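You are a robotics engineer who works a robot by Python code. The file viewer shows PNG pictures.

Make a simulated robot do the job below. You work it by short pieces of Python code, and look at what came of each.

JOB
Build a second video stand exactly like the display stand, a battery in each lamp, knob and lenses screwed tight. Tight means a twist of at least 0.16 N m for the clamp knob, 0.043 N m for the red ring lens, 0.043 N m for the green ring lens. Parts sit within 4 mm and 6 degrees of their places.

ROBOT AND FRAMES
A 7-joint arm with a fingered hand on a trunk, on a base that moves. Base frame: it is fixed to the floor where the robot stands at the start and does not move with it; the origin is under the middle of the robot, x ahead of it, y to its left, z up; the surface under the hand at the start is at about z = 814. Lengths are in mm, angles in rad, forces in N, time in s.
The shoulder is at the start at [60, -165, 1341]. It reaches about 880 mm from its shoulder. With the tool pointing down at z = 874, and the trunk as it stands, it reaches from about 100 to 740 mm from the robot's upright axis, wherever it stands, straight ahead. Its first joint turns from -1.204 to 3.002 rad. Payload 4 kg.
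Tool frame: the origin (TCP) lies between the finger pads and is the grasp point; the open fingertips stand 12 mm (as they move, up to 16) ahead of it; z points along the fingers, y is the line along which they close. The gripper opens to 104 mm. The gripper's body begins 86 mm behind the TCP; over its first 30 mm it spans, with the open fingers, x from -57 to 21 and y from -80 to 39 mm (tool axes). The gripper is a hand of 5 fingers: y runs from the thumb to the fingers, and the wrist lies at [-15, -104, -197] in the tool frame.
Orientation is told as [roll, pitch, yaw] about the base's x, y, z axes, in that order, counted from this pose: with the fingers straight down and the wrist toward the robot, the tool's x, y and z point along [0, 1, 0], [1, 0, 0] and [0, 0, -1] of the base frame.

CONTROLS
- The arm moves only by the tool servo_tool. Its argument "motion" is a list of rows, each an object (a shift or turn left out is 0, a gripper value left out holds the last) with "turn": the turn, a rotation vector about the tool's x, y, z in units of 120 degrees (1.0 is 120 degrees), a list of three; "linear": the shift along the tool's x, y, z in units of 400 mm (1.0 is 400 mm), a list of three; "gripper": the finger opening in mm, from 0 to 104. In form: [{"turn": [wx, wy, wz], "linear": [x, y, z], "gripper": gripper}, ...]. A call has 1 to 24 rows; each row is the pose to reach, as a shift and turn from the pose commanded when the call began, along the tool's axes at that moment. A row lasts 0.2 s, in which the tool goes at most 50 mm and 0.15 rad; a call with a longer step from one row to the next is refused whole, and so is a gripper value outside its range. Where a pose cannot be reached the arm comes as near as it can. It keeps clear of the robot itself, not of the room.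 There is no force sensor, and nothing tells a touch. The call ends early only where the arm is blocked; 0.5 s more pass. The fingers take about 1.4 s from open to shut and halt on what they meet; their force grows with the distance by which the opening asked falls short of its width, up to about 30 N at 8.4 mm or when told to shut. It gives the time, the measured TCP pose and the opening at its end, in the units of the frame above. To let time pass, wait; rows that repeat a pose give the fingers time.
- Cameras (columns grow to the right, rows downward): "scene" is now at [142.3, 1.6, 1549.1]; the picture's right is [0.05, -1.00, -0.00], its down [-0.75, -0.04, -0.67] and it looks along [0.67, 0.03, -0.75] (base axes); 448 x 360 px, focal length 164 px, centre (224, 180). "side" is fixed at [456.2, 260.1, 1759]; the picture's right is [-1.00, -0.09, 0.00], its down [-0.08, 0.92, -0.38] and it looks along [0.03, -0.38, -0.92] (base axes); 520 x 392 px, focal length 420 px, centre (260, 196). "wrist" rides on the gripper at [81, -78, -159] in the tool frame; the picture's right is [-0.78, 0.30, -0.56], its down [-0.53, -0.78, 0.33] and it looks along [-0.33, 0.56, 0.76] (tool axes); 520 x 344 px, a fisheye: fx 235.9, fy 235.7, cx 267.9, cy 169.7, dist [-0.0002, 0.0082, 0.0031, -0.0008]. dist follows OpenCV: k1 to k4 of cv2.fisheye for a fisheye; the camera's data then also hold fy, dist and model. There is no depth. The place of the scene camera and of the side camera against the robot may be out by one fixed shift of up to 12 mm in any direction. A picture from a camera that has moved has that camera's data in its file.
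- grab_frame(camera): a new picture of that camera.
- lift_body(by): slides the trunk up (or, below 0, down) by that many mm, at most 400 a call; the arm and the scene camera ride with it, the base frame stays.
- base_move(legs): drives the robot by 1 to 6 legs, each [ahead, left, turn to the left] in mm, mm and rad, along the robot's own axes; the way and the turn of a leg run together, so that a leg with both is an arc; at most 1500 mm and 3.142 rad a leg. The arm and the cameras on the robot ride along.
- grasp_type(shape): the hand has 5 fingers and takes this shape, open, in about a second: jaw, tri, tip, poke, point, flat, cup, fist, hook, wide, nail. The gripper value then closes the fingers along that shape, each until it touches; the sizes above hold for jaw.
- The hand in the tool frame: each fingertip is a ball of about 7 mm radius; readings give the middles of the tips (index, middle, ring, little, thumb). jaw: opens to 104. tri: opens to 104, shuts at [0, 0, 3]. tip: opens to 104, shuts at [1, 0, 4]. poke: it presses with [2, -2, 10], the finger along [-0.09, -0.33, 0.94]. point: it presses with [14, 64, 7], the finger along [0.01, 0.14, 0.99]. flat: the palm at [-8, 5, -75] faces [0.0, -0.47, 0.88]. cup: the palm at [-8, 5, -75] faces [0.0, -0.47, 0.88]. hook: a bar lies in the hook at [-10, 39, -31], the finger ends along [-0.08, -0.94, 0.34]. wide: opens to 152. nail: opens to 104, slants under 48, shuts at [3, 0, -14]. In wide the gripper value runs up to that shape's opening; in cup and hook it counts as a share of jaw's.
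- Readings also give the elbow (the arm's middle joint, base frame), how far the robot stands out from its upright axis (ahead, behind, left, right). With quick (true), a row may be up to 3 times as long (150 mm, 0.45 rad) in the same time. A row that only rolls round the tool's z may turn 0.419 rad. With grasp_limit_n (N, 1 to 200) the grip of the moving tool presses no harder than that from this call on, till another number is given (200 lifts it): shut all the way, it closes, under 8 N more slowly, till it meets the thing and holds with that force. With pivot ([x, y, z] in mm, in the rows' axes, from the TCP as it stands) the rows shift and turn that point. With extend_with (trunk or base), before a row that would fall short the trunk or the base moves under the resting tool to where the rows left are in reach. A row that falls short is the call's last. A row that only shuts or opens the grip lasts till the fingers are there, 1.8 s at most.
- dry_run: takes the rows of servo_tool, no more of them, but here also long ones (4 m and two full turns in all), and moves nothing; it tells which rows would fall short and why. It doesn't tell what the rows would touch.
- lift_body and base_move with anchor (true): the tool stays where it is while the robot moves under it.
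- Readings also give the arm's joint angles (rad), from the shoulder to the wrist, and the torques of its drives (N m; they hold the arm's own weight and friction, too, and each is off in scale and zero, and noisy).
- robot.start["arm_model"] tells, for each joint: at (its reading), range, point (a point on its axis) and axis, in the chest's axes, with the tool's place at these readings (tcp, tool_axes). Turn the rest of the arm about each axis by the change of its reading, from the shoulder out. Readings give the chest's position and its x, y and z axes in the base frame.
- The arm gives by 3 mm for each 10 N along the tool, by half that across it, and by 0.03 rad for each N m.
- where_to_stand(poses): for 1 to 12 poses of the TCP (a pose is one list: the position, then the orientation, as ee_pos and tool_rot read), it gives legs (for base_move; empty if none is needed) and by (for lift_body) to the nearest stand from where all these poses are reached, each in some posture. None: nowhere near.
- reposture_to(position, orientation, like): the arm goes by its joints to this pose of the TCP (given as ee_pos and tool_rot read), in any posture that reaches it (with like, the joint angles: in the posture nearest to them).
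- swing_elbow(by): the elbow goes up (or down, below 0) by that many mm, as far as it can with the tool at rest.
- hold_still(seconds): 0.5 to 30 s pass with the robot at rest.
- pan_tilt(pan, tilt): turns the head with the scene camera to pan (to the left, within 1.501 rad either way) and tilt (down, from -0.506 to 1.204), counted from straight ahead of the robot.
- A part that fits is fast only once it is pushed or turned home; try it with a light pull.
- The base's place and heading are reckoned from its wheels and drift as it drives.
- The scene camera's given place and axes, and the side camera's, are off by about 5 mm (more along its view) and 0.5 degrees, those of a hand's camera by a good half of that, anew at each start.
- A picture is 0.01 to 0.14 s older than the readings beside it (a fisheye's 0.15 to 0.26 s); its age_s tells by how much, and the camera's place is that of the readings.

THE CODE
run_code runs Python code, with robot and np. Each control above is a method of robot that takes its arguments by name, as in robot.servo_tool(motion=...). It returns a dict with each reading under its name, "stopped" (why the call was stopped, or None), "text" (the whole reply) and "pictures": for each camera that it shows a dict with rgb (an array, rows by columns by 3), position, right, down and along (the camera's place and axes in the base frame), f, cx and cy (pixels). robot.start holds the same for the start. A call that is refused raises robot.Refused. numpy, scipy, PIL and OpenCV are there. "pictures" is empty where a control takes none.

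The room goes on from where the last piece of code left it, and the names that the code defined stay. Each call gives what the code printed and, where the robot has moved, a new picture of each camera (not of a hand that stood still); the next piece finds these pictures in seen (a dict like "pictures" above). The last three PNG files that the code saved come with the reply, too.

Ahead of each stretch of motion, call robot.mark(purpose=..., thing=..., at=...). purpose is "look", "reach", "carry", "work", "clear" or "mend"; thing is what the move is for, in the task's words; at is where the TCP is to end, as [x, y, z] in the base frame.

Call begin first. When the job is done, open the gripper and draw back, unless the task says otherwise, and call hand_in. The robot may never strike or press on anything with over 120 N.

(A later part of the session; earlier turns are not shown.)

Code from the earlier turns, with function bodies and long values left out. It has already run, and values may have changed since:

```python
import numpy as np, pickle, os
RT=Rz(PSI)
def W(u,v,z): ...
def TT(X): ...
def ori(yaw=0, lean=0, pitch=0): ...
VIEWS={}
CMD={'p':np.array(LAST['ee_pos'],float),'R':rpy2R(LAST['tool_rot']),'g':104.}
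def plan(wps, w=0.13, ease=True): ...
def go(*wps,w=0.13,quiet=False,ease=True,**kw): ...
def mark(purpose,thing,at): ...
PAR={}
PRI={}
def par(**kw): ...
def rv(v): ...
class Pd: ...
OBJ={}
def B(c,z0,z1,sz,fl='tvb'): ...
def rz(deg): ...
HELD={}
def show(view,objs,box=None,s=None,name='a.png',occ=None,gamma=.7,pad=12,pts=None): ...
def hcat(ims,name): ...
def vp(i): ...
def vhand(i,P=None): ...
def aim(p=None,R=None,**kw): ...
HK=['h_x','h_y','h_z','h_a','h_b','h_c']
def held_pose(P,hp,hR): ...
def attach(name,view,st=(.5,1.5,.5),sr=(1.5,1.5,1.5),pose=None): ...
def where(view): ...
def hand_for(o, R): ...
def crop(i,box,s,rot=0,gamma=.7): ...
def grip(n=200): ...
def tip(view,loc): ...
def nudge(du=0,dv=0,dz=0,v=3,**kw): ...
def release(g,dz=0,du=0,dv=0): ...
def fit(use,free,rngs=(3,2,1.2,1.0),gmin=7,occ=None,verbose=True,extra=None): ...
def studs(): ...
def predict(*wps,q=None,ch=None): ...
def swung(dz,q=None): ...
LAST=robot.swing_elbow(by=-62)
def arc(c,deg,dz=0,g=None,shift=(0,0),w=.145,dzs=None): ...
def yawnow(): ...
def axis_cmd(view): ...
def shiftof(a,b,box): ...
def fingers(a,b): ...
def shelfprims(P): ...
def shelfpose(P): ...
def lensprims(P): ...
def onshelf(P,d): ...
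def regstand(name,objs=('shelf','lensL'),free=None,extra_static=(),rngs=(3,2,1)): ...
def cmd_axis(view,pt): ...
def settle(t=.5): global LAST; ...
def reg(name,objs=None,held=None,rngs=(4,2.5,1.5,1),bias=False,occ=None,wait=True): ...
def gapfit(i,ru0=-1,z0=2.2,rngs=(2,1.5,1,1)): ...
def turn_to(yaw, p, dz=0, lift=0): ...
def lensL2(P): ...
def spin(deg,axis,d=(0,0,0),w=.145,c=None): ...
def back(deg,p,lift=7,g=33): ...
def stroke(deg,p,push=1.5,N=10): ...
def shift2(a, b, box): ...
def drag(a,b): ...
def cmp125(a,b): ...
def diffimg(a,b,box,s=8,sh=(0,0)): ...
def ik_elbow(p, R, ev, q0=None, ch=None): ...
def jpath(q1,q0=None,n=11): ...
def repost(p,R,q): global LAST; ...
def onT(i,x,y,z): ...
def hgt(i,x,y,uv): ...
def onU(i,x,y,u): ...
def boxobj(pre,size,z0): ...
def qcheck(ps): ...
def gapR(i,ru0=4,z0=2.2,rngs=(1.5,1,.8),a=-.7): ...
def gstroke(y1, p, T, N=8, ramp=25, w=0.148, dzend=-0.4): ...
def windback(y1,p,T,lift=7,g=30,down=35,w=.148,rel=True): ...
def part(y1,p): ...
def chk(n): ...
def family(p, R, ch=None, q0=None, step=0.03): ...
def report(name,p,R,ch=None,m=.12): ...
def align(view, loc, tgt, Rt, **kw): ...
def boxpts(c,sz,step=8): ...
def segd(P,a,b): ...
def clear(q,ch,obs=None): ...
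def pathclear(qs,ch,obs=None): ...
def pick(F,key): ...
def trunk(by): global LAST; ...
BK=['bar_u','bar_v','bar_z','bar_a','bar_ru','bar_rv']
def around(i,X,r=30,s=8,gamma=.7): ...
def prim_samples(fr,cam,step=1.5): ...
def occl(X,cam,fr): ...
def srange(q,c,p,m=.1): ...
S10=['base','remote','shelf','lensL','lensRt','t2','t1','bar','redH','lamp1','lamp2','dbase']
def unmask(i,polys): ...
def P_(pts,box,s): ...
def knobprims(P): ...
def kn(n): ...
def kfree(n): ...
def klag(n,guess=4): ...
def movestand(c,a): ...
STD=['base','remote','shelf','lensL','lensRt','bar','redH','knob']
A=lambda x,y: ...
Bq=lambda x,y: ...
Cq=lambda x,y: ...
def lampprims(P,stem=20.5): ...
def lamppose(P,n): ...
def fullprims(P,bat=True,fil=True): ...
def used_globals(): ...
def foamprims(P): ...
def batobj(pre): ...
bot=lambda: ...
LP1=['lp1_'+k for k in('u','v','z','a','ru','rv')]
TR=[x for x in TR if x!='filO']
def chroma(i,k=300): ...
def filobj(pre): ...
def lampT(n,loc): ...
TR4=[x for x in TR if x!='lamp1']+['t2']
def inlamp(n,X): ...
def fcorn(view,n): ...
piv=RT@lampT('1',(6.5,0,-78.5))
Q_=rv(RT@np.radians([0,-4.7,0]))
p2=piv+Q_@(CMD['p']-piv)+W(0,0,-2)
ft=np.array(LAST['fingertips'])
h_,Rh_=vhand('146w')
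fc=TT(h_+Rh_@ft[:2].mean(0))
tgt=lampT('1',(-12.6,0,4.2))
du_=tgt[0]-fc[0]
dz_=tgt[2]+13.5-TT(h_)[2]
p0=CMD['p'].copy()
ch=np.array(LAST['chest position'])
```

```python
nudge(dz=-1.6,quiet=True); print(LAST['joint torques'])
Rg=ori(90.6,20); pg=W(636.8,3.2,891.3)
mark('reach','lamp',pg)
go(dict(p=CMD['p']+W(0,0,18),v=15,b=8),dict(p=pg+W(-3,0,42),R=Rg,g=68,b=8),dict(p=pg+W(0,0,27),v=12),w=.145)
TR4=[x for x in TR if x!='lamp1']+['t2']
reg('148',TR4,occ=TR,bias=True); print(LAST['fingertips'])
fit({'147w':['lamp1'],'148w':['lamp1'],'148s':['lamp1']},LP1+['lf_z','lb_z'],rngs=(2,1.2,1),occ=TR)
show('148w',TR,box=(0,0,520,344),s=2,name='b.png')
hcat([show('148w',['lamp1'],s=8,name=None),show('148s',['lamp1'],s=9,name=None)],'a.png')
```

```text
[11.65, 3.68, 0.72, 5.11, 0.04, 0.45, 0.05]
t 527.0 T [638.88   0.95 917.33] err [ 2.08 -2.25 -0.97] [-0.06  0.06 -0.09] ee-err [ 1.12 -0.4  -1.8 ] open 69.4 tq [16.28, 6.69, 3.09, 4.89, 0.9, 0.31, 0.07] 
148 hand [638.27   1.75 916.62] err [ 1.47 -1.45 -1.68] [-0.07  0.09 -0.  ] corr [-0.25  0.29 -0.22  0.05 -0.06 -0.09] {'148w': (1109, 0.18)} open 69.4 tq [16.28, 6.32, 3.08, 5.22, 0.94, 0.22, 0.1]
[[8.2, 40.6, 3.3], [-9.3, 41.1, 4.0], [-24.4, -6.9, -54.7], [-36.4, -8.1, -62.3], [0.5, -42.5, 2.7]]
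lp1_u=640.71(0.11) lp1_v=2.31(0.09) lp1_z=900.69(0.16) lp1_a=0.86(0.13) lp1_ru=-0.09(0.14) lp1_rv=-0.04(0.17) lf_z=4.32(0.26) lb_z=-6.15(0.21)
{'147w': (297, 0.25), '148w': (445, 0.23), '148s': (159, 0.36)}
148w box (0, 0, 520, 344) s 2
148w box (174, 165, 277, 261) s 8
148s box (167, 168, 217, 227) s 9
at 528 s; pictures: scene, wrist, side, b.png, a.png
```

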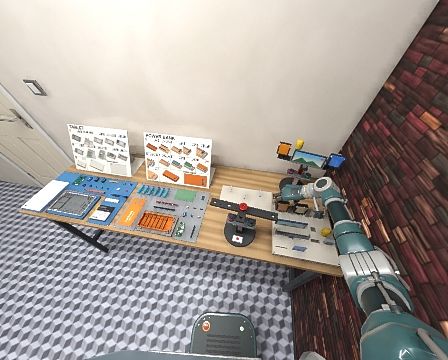

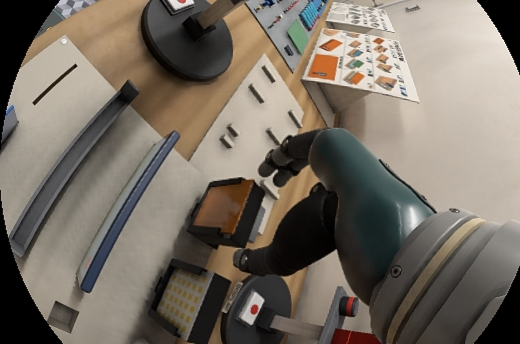

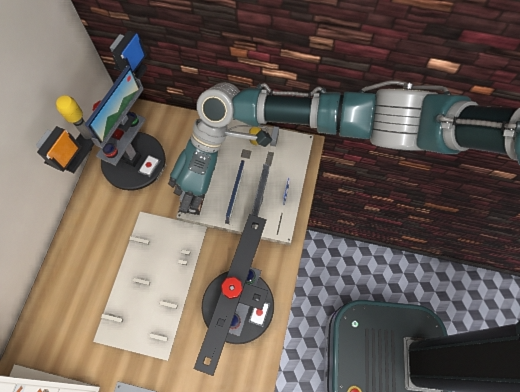

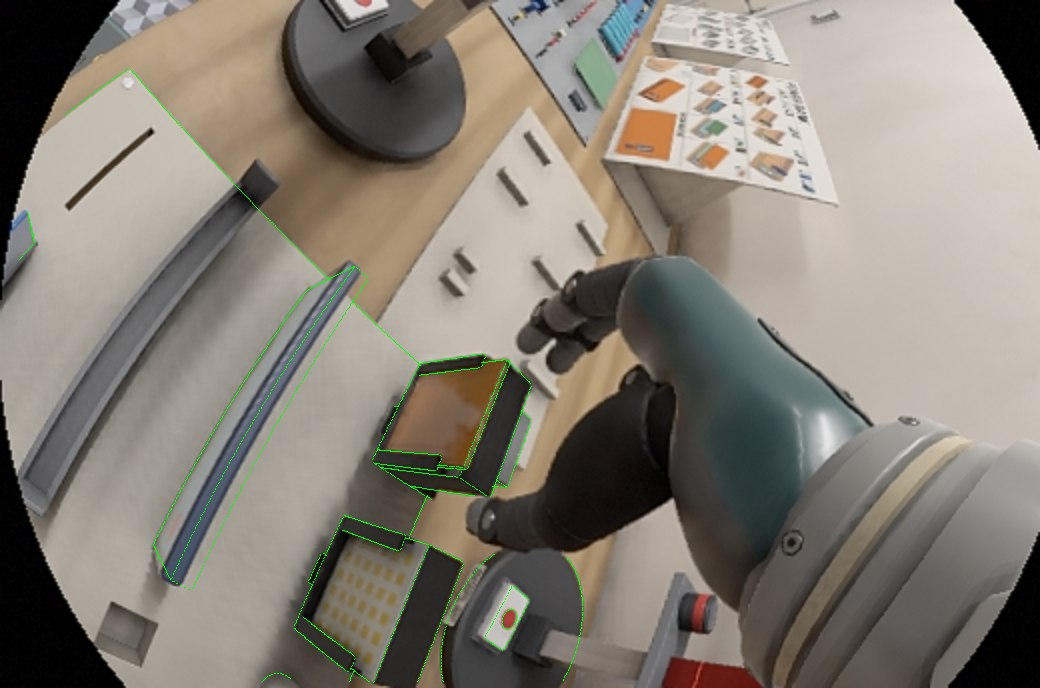

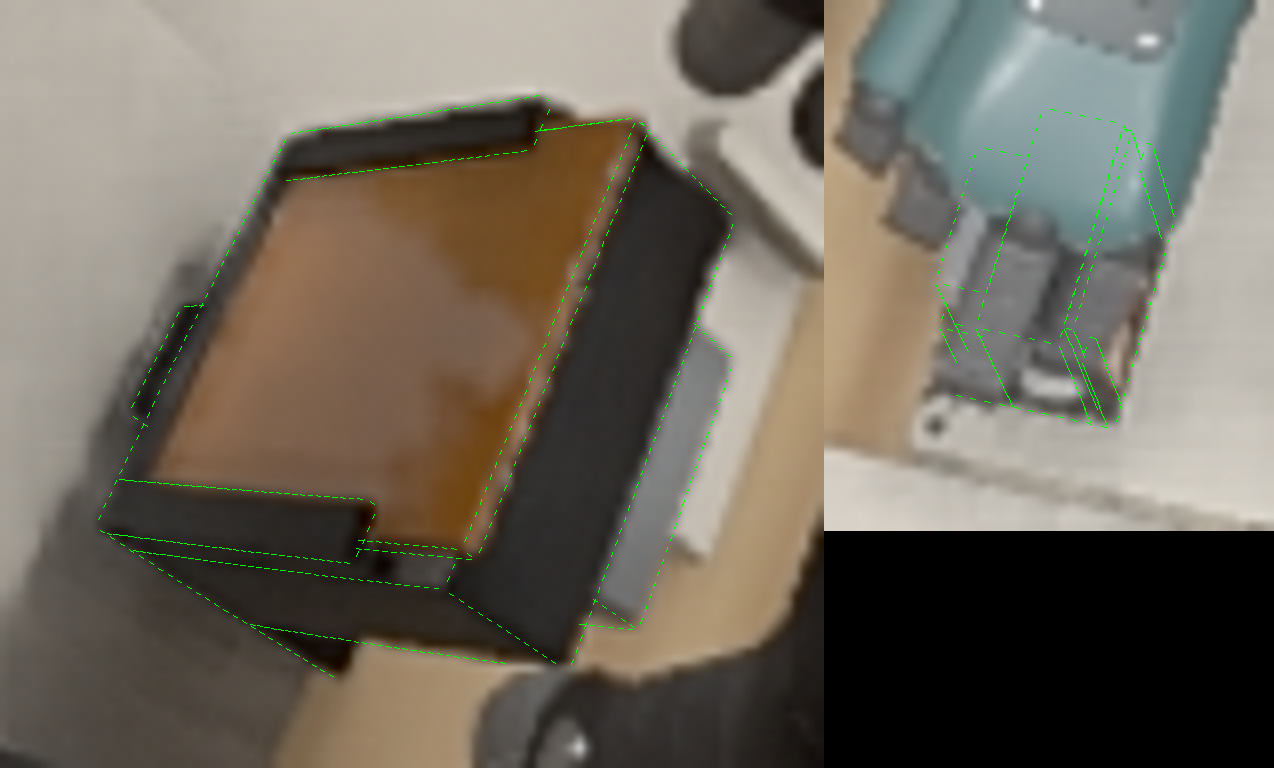

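```python
TR4=[x for x in TR4 if x!='phone']
go(aim(W(636.8,3.0,891.3),Rg,v=10))
reg('149',TR4,occ=TR,bias=False); print(LAST['fingertips'])
fit({'149w':['lamp1']},LP1,rngs=(1.5,1),occ=TR)
show('149w',['lamp1','lamp2'],box=(150,130,320,330),s=6,name='a.png');
```

```text
t 528.4 T [636.94   4.12 893.23] err [ 1.62 -0.33  0.25] [ 0.06  0.17 -0.01] ee-err [ 0.42 -0.53 -0.08] open 69.4 tq [16.91, 6.73, 2.8, 5.36, 0.96, 0.25, 0.08] 
149 hand [635.98   3.11 893.46] err [ 0.65 -1.33  0.47] [-0.11  0.16  0.03] corr [-0.32  0.34 -0.67 -0.01 -0.1  -0.1 ] {'149w': (852, 0.19)} open 69.4 tq [16.65, 6.67, 2.71, 5.05, 0.88, 0.17, 0.09]
[[8.2, 40.6, 3.3], [-9.3, 41.1, 4.0], [-24.4, -6.9, -54.7], [-36.4, -8.1, -62.3], [0.5, -42.5, 2.7]]
lp1_u=640.66(0.27) lp1_v=2.38(0.20) lp1_z=900.67(0.27) lp1_a=1.02(0.19) lp1_ru=-0.09(0.19) lp1_rv=0.00(0.19)
{'149w': (367, 0.24)}
149w box (150, 130, 320, 330) s 6
at 529 s; pictures: scene, wrist, side, a.png
```

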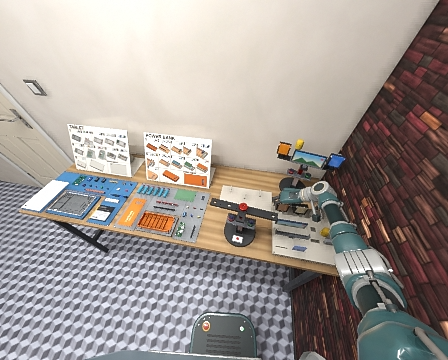

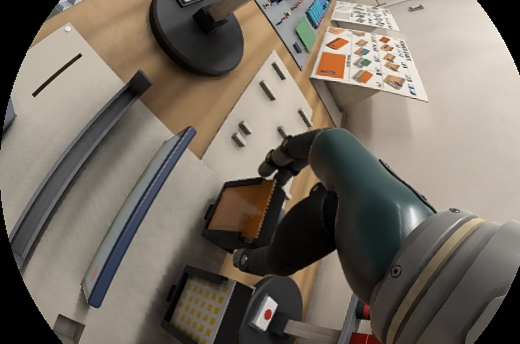

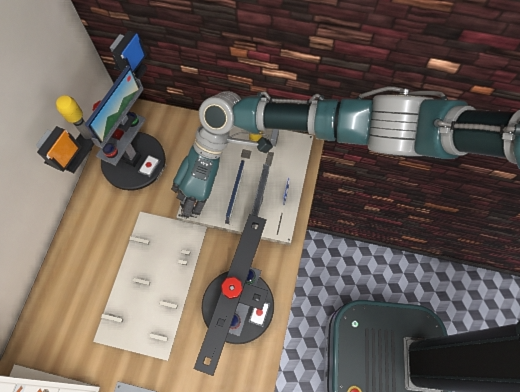

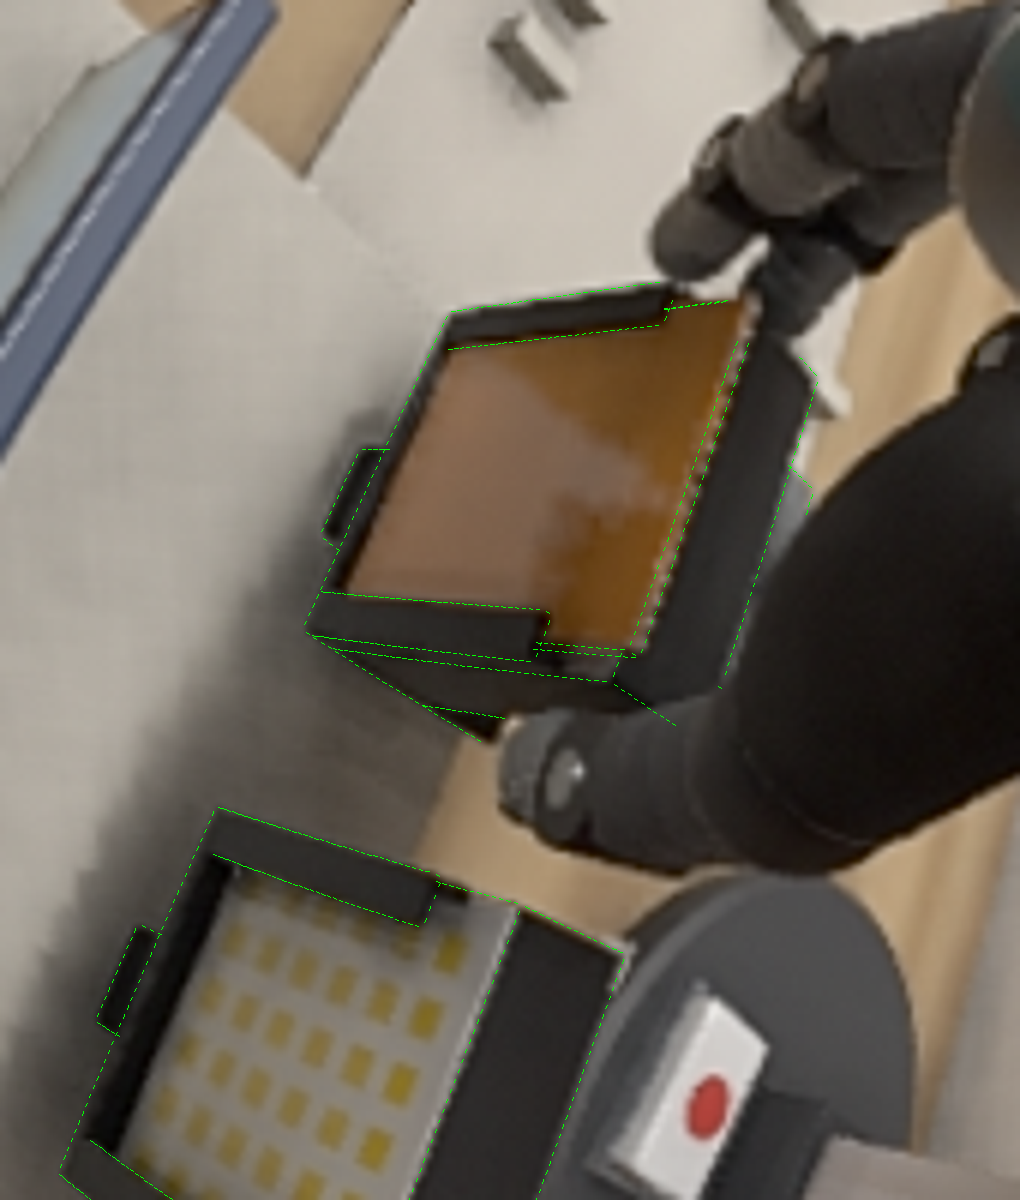

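```python
nudge(du=.7,dz=-2.2,quiet=True)
grip(18)
reg('150',TR4,occ=TR)
fit({'150w':['lamp1']},LP1,rngs=(2,1.5,1),occ=TR)
attach('lamp1','150w',st=(1,1,1),sr=(2,2,2))
mark('carry','lamp',W(498,325,1092))
go(dict(p=CMD['p']+W(0,0,19),v=8),dict(p=CMD['p']+W(0,0,45),v=20))
TR=[x for x in TR if x!='lamp1']
reg('151',TR4,held='lamp1',occ=TR+['lamp1'])
fit({'151w':['lamp1']},HK,rngs=(3,2,1.2,1)); where('151w')
hcat([show('151w',['lamp1'],box=(180,165,295,265),s=7,name=None),crop('151w',(185,195,235,245),14,gamma=.55)],'a.png')
```

```text
t 530.8 T [638.12   3.52 891.35] err [ 2.09 -0.93  0.57] [-0.03  0.29 -0.05] ee-err [ 0.58 -0.91  0.12] open 59.3 tq [16.87, 6.34, 2.81, 5.15, 0.89, 0.17, 0.11] 
[[9.0, 32.1, 3.0], [-8.6, 33.6, 4.7], [-24.4, -6.9, -54.7], [-36.4, -8.1, -62.3], [0.3, -39.7, 3.0]]
150 hand [637.15   3.22 890.22] err [ 1.12 -1.23 -0.57] [-0.13  0.23  0.  ] corr [-0.76  0.09  0.24 -0.02 -0.03 -0.14] {'150w': (854, 0.16)} open 53.7 tq [17.1, 6.41, 2.92, 5.41, 1.02, 0.18, 0.12]
lp1_u=640.62(0.28) lp1_v=2.13(0.20) lp1_z=900.63(0.27) lp1_a=0.36(0.19) lp1_ru=0.21(0.19) lp1_rv=-0.17(0.19)
{'150w': (291, 0.21)}
in hand [-6.79 -1.14 -8.62]
t 532.8 T [637.89   6.06 937.31] err [1.86 1.61 1.53] [ 0.04  0.26 -0.08] ee-err [0.79 0.53 1.42] open 51.5 tq [16.71, 7.12, 3.85, 5.12, 1.1, 0.24, 0.02] 
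151 hand [636.83   4.23 936.43] err [ 0.8  -0.22  0.65] [-0.14  0.23 -0.05] corr [-0.89  0.5  -0.51 -0.09 -0.08 -0.13] {'151w': (935, 0.16)} open 51.5 tq [17.17, 6.55, 3.76, 5.4, 1.03, 0.32, 0.04]
h_x=-0.44(0.19) h_y=-0.34(0.20) h_z=0.40(0.37) h_a=-0.04(0.19) h_b=1.87(0.17) h_c=0.49(0.19)
{'151w': (303, 0.21)}
held at [640.85   2.8  946.61] rot [0.15 1.7  0.8 ]
151w box (180, 165, 295, 265) s 7
at 533 s; pictures: scene, wrist, side, a.png
```

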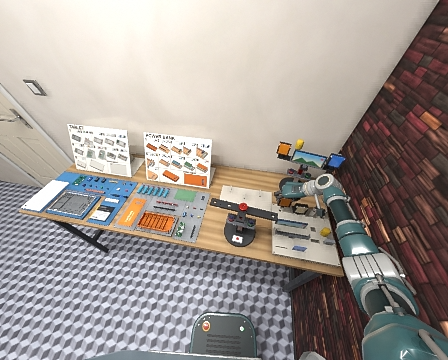

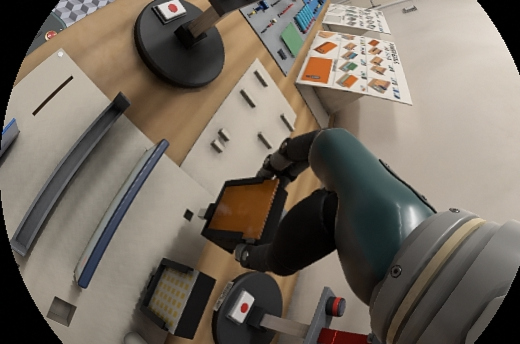

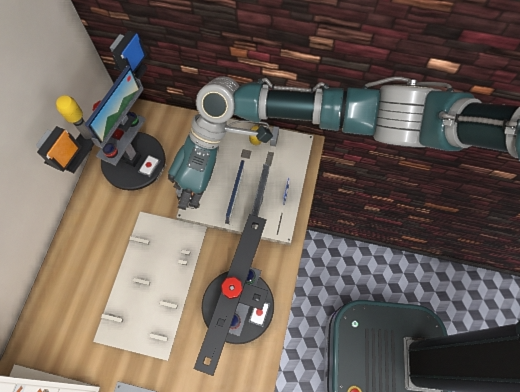

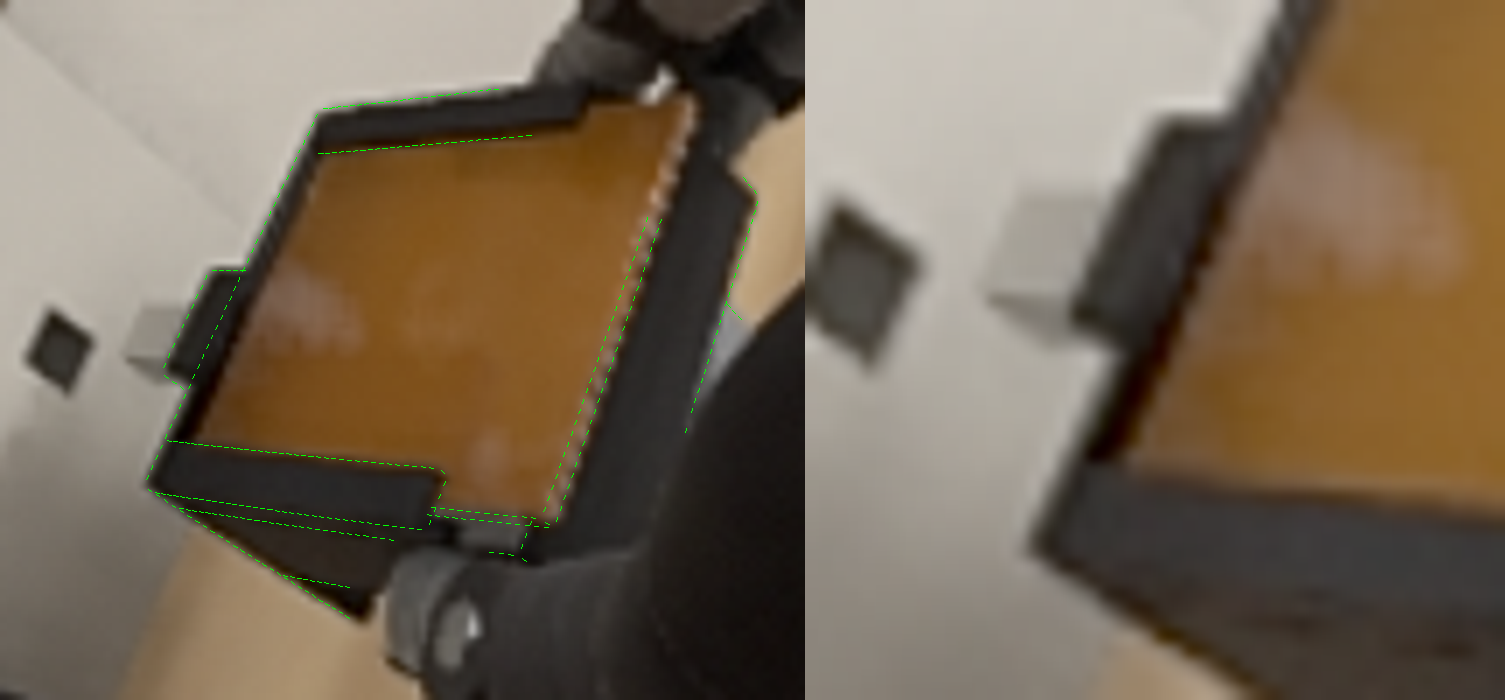

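```python
print(LAST['fingertips'],VIEWS['150w']['tips'])
o_,R_=held_pose(PAR,*vhand('151w')); h_,Rh_=vhand('151w')
for t_ in LAST['fingertips']: print((R_.T@(TT(h_+Rh_@np.array(t_))-o_)).round(1))
hcat([crop('150w',(225,130,325,280),6,gamma=.55),crop('151w',(225,130,325,280),6,gamma=.55)],'a.png')
def pegprims(P): return [B((P.pg_o,P.pg_v),-P.lp_H-20.5-P.pg_L,-P.lp_H-20.5,(P.pg_W,P.pg_W),'vb')]
par(pg_o=(-.5,.7),pg_v=(0,.3),pg_L=(17,1.5),pg_W=(10,.4))
OBJ['lamp1']=lambda P:(*lamppose(P,'1'),fullprims(P,True,True)+pegprims(P))
show('151w',['lamp1'],box=(185,195,235,245),s=16,name='b.png');
```

```text
[[9.5, 32.1, 4.2], [-8.4, 32.1, 4.6], [-25.9, -5.2, -64.4], [-37.3, -6.5, -70.2], [0.7, -37.4, 3.1]] [[9.5, 32.1, 4.2], [-8.4, 32.1, 4.6], [-24.0, -7.2, -59.8], [-36.2, -7.8, -66.1], [0.7, -37.4, 3.1]]
[-10.9  33.6 -17.8]
[  5.9  33.5 -11.6]
[-3.3 -3.5 59.1]
[ 5.2 -4.8 68.7]
[ -3.4 -36.  -13.3]
151w box (185, 195, 235, 245) s 16
at 533 s; pictures: a.png, b.png
```

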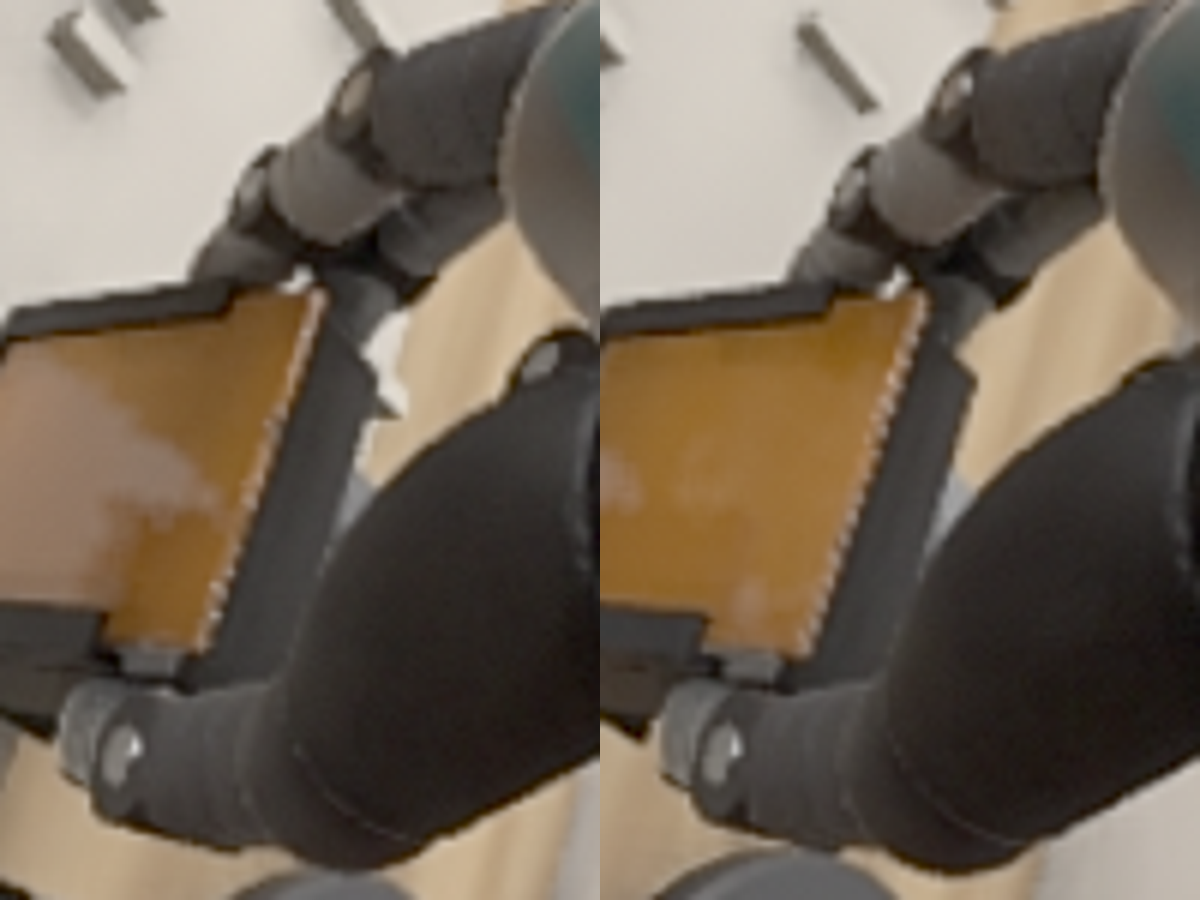

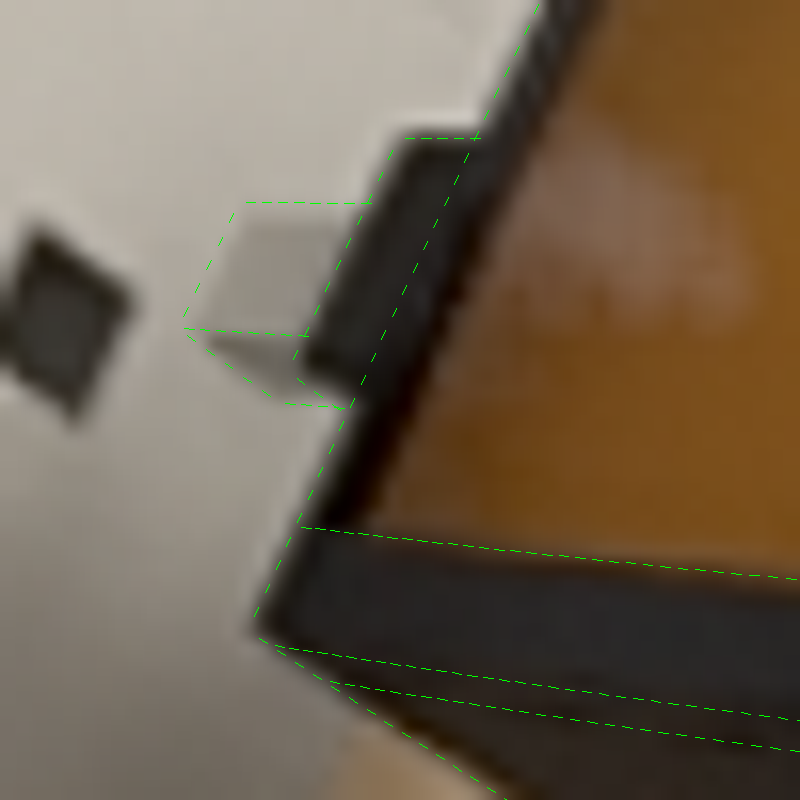

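```python
PG=['pg_o','pg_v','pg_L','pg_W']
fit({'151w':['lamp1']},HK+PG,rngs=(1.5,1),gmin=4)
def barT(loc): o,R_=OBJ['bar'](Pd(PAR))[:2]; return np.array(o)+R_@np.array(loc,float)
peg=lambda:(PAR['pg_o'],PAR['pg_v'],-PAR['lp_H']-20.5-PAR['pg_L'])
holeL=barT((0,PAR['bar_l'],0)); print(holeL,PAR['bar_h'],PAR['bar_T'])
Rl=rz(PAR['bar_a'])
pb,Rb=hand_for(holeL+[0,0,8]-Rl@np.array(peg()),Rl); print(TT(pb))
wps=[dict(p=W(622,130,1075),b=60),dict(p=pb+W(30,-8,22),R=Rb,b=22),dict(p=pb,v=20)]
qs=predict(*wps); pathclear(qs,np.array(LAST['chest position']),['bar','stand','disp'])
print([TT(x[0]).round() for x in plan(wps)])
go(*wps)
S11=['base','remote','shelf','lensL','lensRt','bar','redH','knob','t2']
reg('152',S11,held='lamp1',occ=S11+['lamp1'],bias=True)
show('152w',S11+['lamp1'],box=(0,0,520,344),s=2,name='b.png')
fit({'152w':['lamp1']},HK+PG,rngs=(2,1.2,1)); where('152w'); print(tip('152w',peg()))
hcat([show('152w',['lamp1','bar'],box=(170,185,240,255),s=11,name=None),crop('152w',(170,185,240,255),11,gamma=.55)],'a.png')
```

```text
h_x=-0.44(0.19) h_y=-0.25(0.20) h_z=0.40(0.38) h_a=-0.16(0.18) h_b=1.84(0.17) h_c=0.49(0.20) pg_o=-0.12(0.46) pg_v=-0.04(0.24) pg_L=16.42(0.78) pg_W=9.63(0.29)
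{'151w': (356, 0.22)}
[ 500.    325.18 1024.35] 10.600409171772712 9.77398461389327
[ 496.56  326.92 1116.94]
end q [ 0.62  0.26 -0.69  1.88  0.67 -1.41 -0.56] elbow [ 278.54   -5.71 1146.87] min elbow v -110.0 min wrist v -87.0 limit margins [1.73 0.66 1.87 0.64 1.54 0.59 1.26]
clearance upper,fore,wrist,hand,cam [171. 153. 136.  87. 100.] at [10  0  0  1  1] of 13
[array([634.,  19., 952.]), array([632.,  44., 980.]), array([ 629.,   71., 1010.]), array([ 625.,   98., 1039.]), array([ 618.,  128., 1065.]), array([ 606.,  161., 1084.]), array([ 589.,  196., 1097.]), array([ 571.,  230., 1109.]), array([ 554.,  265., 1121.]), array([ 538.,  297., 1132.]), array([ 523.,  317., 1134.]), array([ 508.,  324., 1125.]), array([ 497.,  327., 1117.])]
t 536.8 T [ 497.3   325.95 1117.31] err [ 0.74 -0.97  0.37] [ 0.34 -0.02 -0.07] ee-err [-0.72  0.6  -0.34] open 50.8 tq [15.9, -1.19, 3.78, 5.19, 0.17, 0.96, 0.09] 
152 hand [ 496.6   326.78 1116.53] err [ 0.04 -0.13 -0.41] [ 0.25 -0.   -0.06] corr [ 0.68  0.97  0.06 -0.11 -0.04 -0.05] {'152w': (1029, 0.15)} open 50.8 tq [15.42, -0.99, 3.8, 5.1, 0.14, 0.97, 0.07]
152w box (0, 0, 520, 344) s 2
h_x=0.47(0.19) h_y=-0.39(0.21) h_z=0.12(0.37) h_a=-0.37(0.18) h_b=-0.06(0.18) h_c=0.74(0.19) pg_o=-0.66(0.45) pg_v=0.10(0.24) pg_L=16.61(0.81) pg_W=9.95(0.26)
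{'152w': (333, 0.19)}
held at [ 499.2   324.98 1126.74] rot [-0.06 -1.88 -4.83]
[ 501.67  324.9  1031.69]
152w box (170, 185, 240, 255) s 11
at 537 s; pictures: scene, wrist, side, b.png, a.png
```

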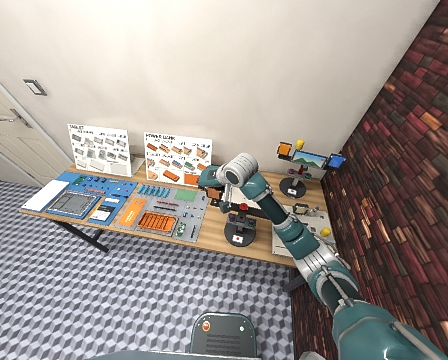

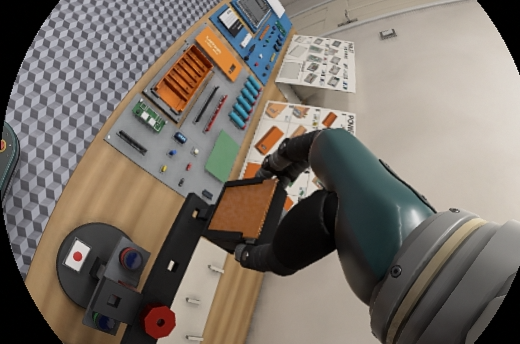

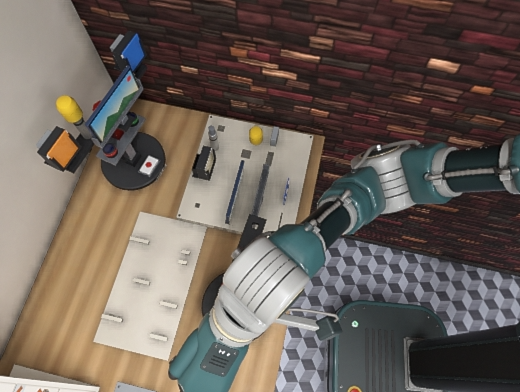

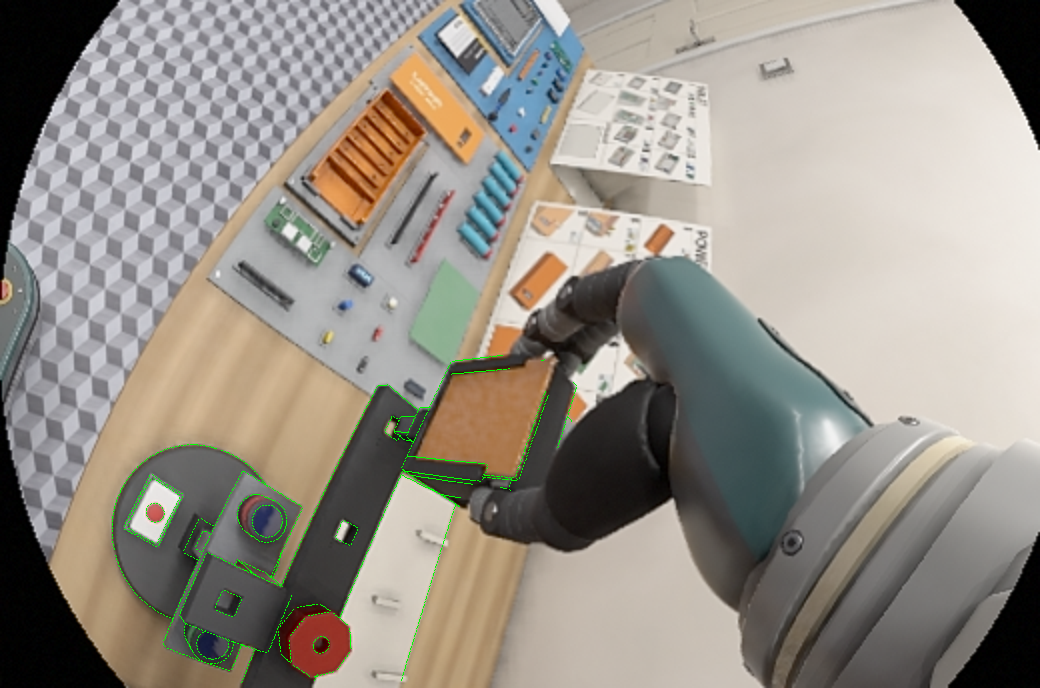

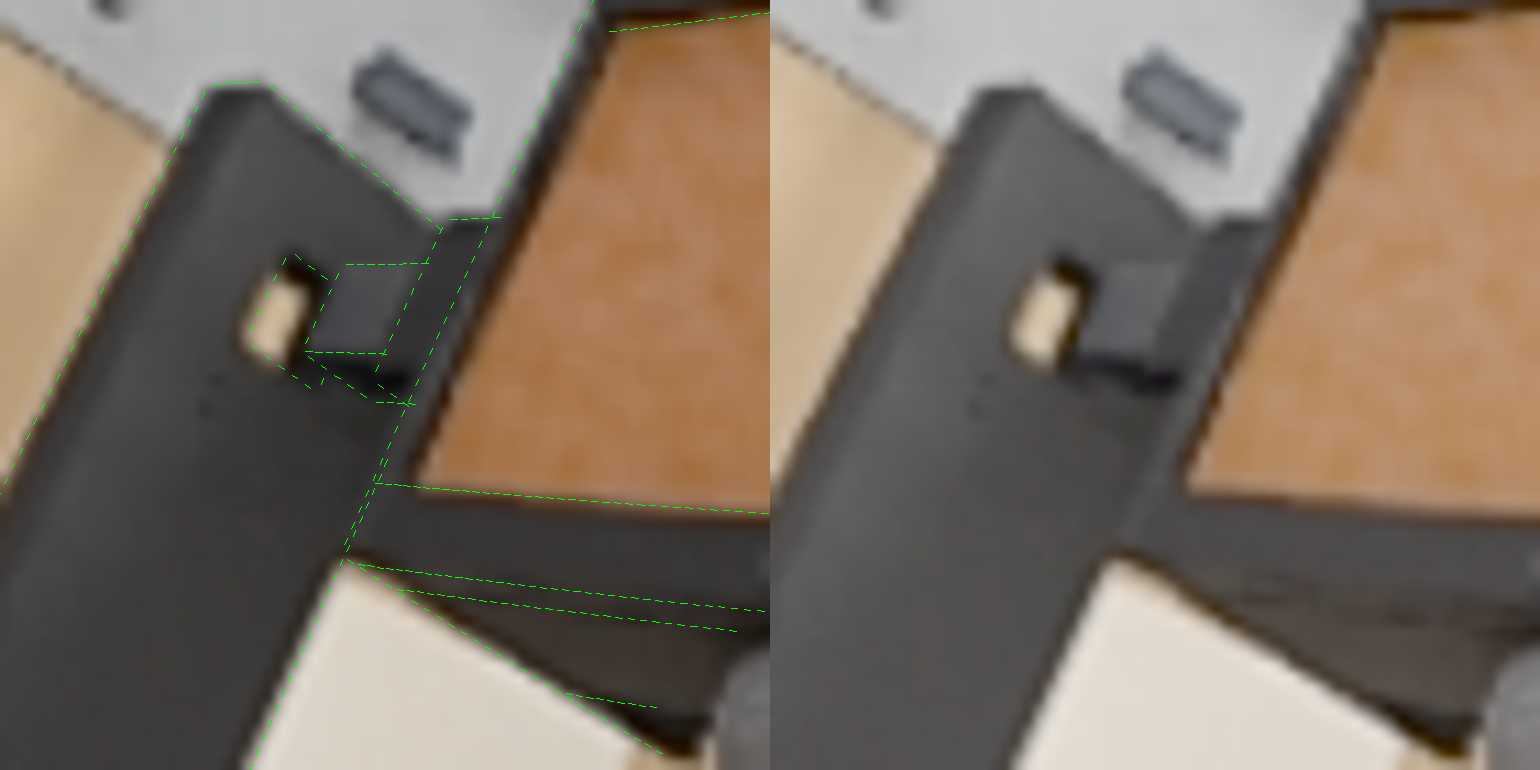

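```python
print({k:round(PAR[k],2) for k in PAR if k.startswith('bar_')}); print({k:PRI[k] for k in BK})
par(th_u=(639.4,2),th_v=(2,2),th_W=(11.5,1))
OBJ['thole']=lambda P:((P.th_u,P.th_v,P.t1_z),rz(.15),[B((0,0),-1,0,(P.th_W,P.th_W),'th')])
fit({'151w':['thole'],'152s':['thole']},['th_u','th_v','th_W'],rngs=(2,1.2,1))
S12=['base','remote','shelf','lensL','lensRt','bar','redH','knob']
VV={'152w':S12+['t2'],'141w':S12+['t1','t2','dbase','lamp2'],'141s':['bar','base','knob'],'146s':['bar','base','knob'],'151s':['bar','base','knob'],'126w':S12+['t2']}
par(**{k:(PAR[k],s) for k,s in zip(BK,(1,1,.7,.5,.5,1))})
fit(VV,BK+vp('152w')+vp('141w')+vp('126w')+['bar_l','bar_h'],rngs=(1.5,1),occ=S12)
print(barT((0,PAR['bar_l'],0)))
hcat([show('152w',['bar'],box=(150,185,230,285),s=9,name=None,occ=['lamp1']),show('141w',['bar'],box=(150,20,280,140),s=7,name=None)],'a.png')
```

```text
{'bar_u': 489.33, 'bar_v': 203.66, 'bar_z': 1024.02, 'bar_a': -5.02, 'bar_L': 279.61, 'bar_W': 33.82, 'bar_T': 9.77, 'bar_tab': 60.0, 'bar_h': 10.6, 'bar_H': 16.56, 'bar_l': 121.99, 'bar_m': 58.04, 'bar_c': 44.02, 'bar_ru': 0.2, 'bar_rv': 1.02}
{'bar_u': (488.79999999999995, 1.5), 'bar_v': (204.55, 1.5), 'bar_z': (1024.0, 1.0), 'bar_a': (-5.041755208456414, 2.0), 'bar_ru': (0.0, 2.0), 'bar_rv': (0.0, 2.0)}
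th_u=639.93(0.19) th_v=2.36(0.18) th_W=11.12(0.25)
{'151w': (20, 0.02), '152s': (8, 0.15)}
bar_u=489.27(0.06) bar_v=203.72(0.06) bar_z=1023.97(0.13) bar_a=-5.07(0.04) bar_ru=0.03(0.07) bar_rv=0.18(0.21) 152wtx=0.52(0.18) 152wty=0.86(0.23) 152wtz=0.03(0.22) 152wrx=-0.12(0.05) 152wry=-0.02(0.03) 152wrz=-0.06(0.04) 141wtx=-0.13(0.12) 141wty=-0.22(0.14) 141wtz=0.02(0.10) 141wrx=-0.05(0.03) 141wry=-0.09(0.02) 141wrz=-0.04(0.03) 126wtx=0.28(0.17) 126wty=0.41(0.18) 126wtz=-0.02(0.20) 126wrx=-0.08(0.03) 126wry=0.07(0.03) 126wrz=-0.04(0.04) bar_l=121.94(0.07) bar_h=10.82(0.08)
{'152w': (1062, 0.16), '141w': (1749, 0.17), '141s': (539, 0.15), '146s': (540, 0.15), '151s': (539, 0.15), '126w': (1100, 0.14)}
[ 500.04  325.18 1024.02]
152w box (150, 185, 230, 285) s 9
141w box (150, 20, 280, 140) s 7
at 537 s; pictures: a.png
```

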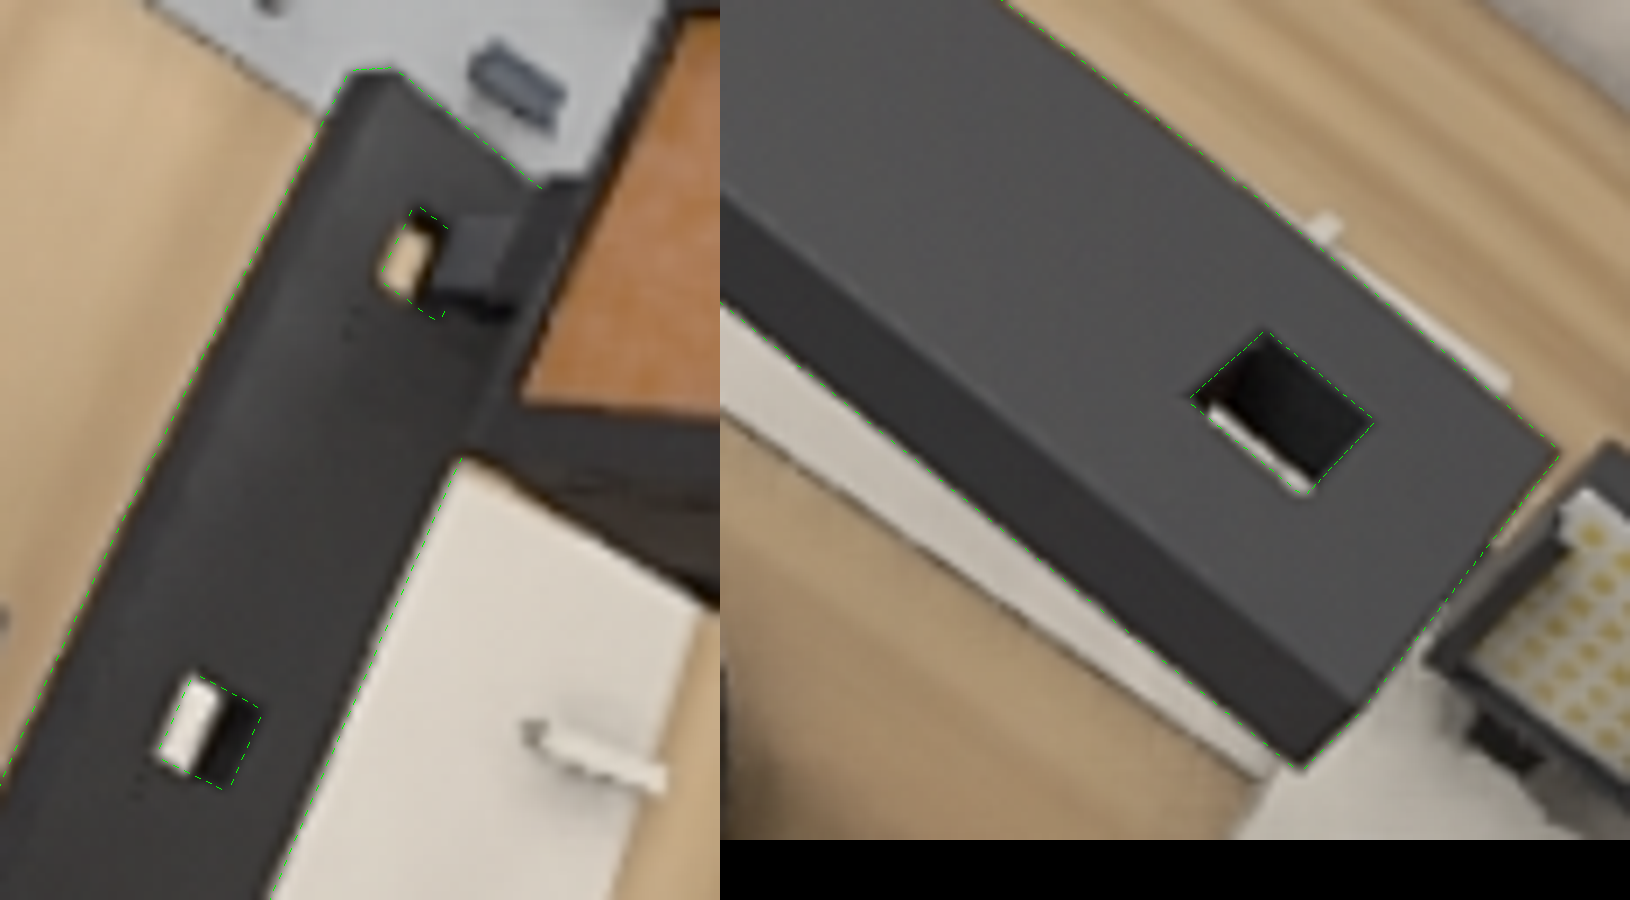

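```python
par(pg_o=(0,.3),pg_v=(0,.15),pg_W=(9.8,.3),pg_L=(16.6,.8))
fit({'152w':['lamp1']},HK+PG,rngs=(1.2,1),gmin=5); where('152w'); print(tip('152w',peg()))
holeL=barT((0,PAR['bar_l'],0)); Rl=rz(PAR['bar_a'])
go(align('152w',peg(),holeL+[0,0,2.8],Rl,v=3))
reg('153',S11,held='lamp1',occ=S11+['lamp1'])
fit({'153w':['lamp1']},HK,rngs=(1.5,1),gmin=5); where('153w'); print(tip('153w',peg())-holeL)
hcat([show('153w',['lamp1','bar'],box=(180,195,225,235),s=17,name=None),crop('153w',(180,195,225,235),17,gamma=.55)],'a.png')
```

```text
h_x=0.47(0.20) h_y=-0.59(0.21) h_z=0.21(0.39) h_a=-0.11(0.17) h_b=0.09(0.18) h_c=0.70(0.20) pg_o=-0.15(0.25) pg_v=0.03(0.13) pg_L=16.91(0.54) pg_W=9.89(0.23)
{'152w': (343, 0.22)}
held at [ 499.09  324.79 1126.62] rot [ 0.21 -1.77 -4.87]
[ 501.9   325.06 1031.28]
shift [-1.86  0.13 -4.46] rot [-0.13  1.78 -0.2 ]
t 538.0 T [ 499.31  326.64 1112.59] err [ 1.96 -0.61 -0.02] [0.01 0.14 0.17] ee-err [1.11 1.03 0.7 ] open 50.8 tq [16.4, -1.72, 3.97, 5.33, 0.24, 0.95, 0.04] 
153 hand [ 498.22  326.61 1112.29] err [ 0.87 -0.64 -0.31] [-0.08  0.15  0.16] corr [-1.16  0.34 -0.03 -0.1  -0.09 -0.04] {'153w': (996, 0.14)} open 50.8 tq [16.51, -1.1, 4.19, 4.88, 0.29, 0.89, 0.03]
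h_x=0.04(0.20) h_y=-0.28(0.20) h_z=0.47(0.39) h_a=-0.36(0.15) h_b=0.36(0.17) h_c=0.72(0.20)
{'153w': (360, 0.23)}
held at [ 501.7   324.95 1122.24] rot [-0.56  0.44 -4.82]
[ 0.74 -1.1   2.85]
153w box (180, 195, 225, 235) s 17
at 539 s; pictures: scene, wrist, side, a.png
```

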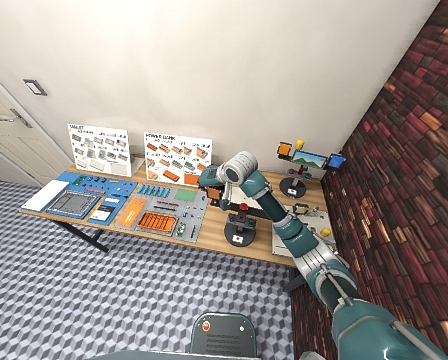

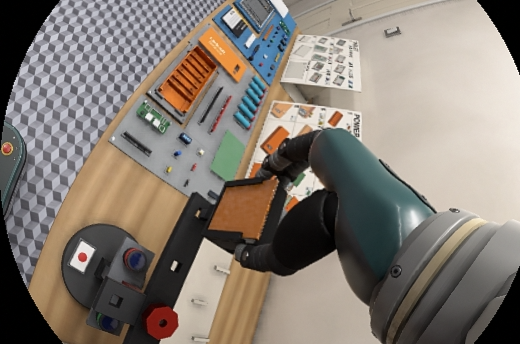

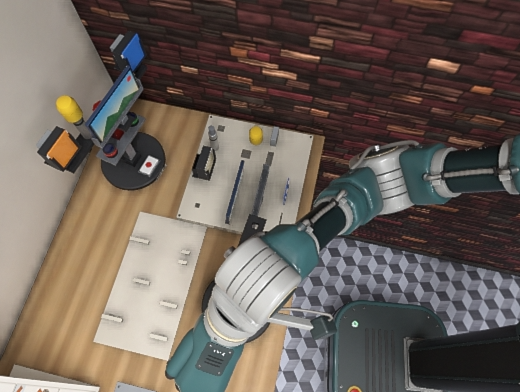

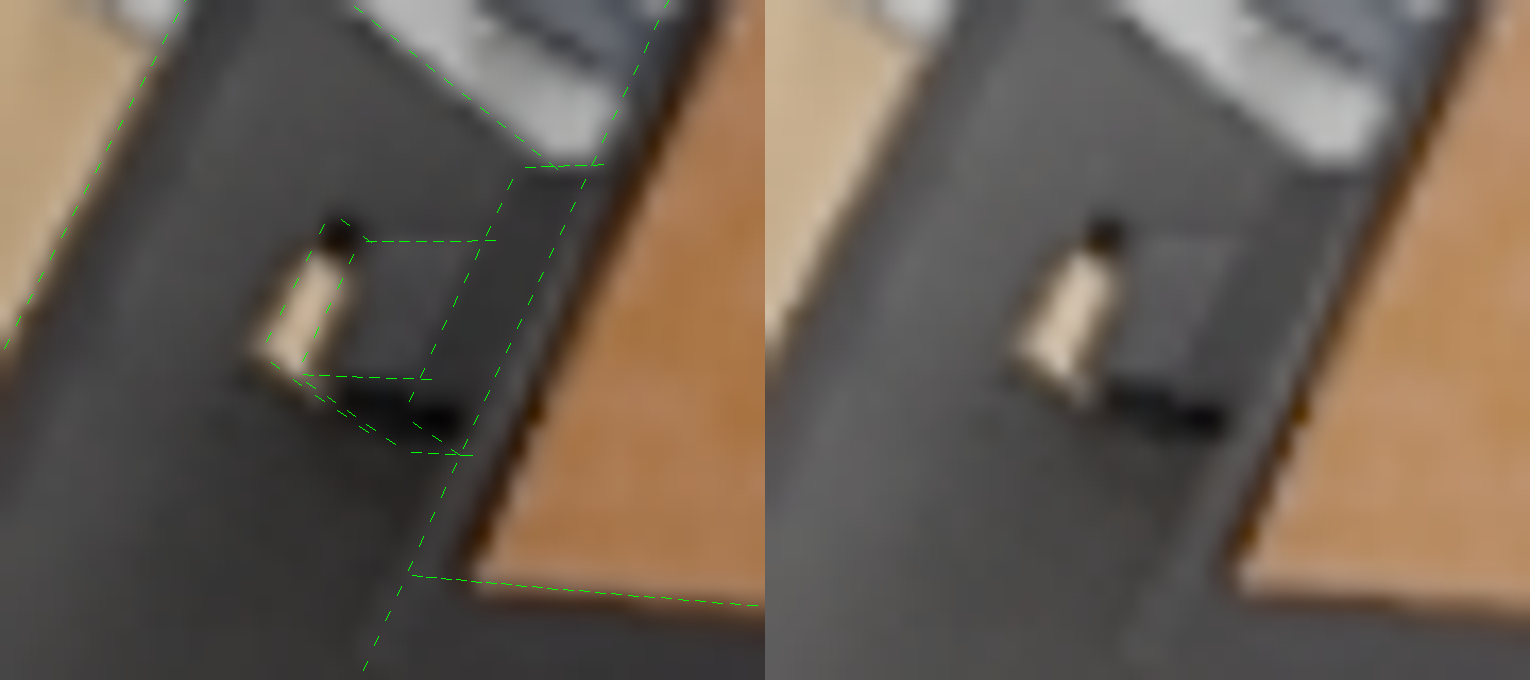

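```python
print(shift2('152w','153w',(212,190,262,240)))
fit({'152w':['lamp1'],'153w':['lamp1']},HK,rngs=(1,1),gmin=5); where('153w'); print(tip('153w',peg())-holeL)
e=tip('153w',peg())-holeL
go(dict(p=CMD['p']+W(-e[0],-e[1],-1.2),v=2))
reg('154',S11,held='lamp1',occ=S11+['lamp1'])
fit({'152w':['lamp1'],'153w':['lamp1'],'154w':['lamp1']},HK,rngs=(1,1),gmin=5); where('154w'); print(tip('154w',peg())-holeL)
hcat([show('154w',['lamp1','bar'],box=(180,195,225,235),s=17,name=None),crop('154w',(180,195,225,235),17,gamma=.55)],'a.png')
```

```text
(array([-0.05,  0.11]), 0.94)
h_x=0.26(0.15) h_y=-0.43(0.15) h_z=0.38(0.29) h_a=-0.23(0.11) h_b=0.22(0.12) h_c=0.73(0.14)
{'152w': (336, 0.23), '153w': (362, 0.23)}
held at [ 501.45  324.82 1122.26] rot [-0.44  0.29 -4.81]
[ 0.75 -1.03  2.87]
t 539.0 T [ 498.11  327.99 1112.2 ] err [ 1.51 -0.29  0.8 ] [-0.07  0.14  0.16] ee-err [ 0.54 -0.68 -0.3 ] open 50.8 tq [16.4, -1.93, 3.93, 4.94, 0.11, 0.97, 0.08] 
154 hand [ 497.67  327.17 1111.51] err [ 1.07 -1.11  0.11] [-0.11  0.13  0.12] corr [-0.28  0.35 -0.29 -0.09 -0.03 -0.01] {'154w': (1011, 0.16)} open 50.8 tq [15.8, -1.45, 3.98, 5.12, 0.17, 0.96, 0.06]
h_x=0.20(0.12) h_y=-0.40(0.12) h_z=0.45(0.24) h_a=-0.24(0.09) h_b=0.25(0.10) h_c=0.73(0.11)
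{'152w': (337, 0.23), '153w': (355, 0.23), '154w': (356, 0.23)}
held at [ 500.98  325.41 1121.43] rot [-0.47  0.31 -4.86]
[ 0.24 -0.49  2.04]
154w box (180, 195, 225, 235) s 17
at 540 s; pictures: scene, wrist, side, a.png
```

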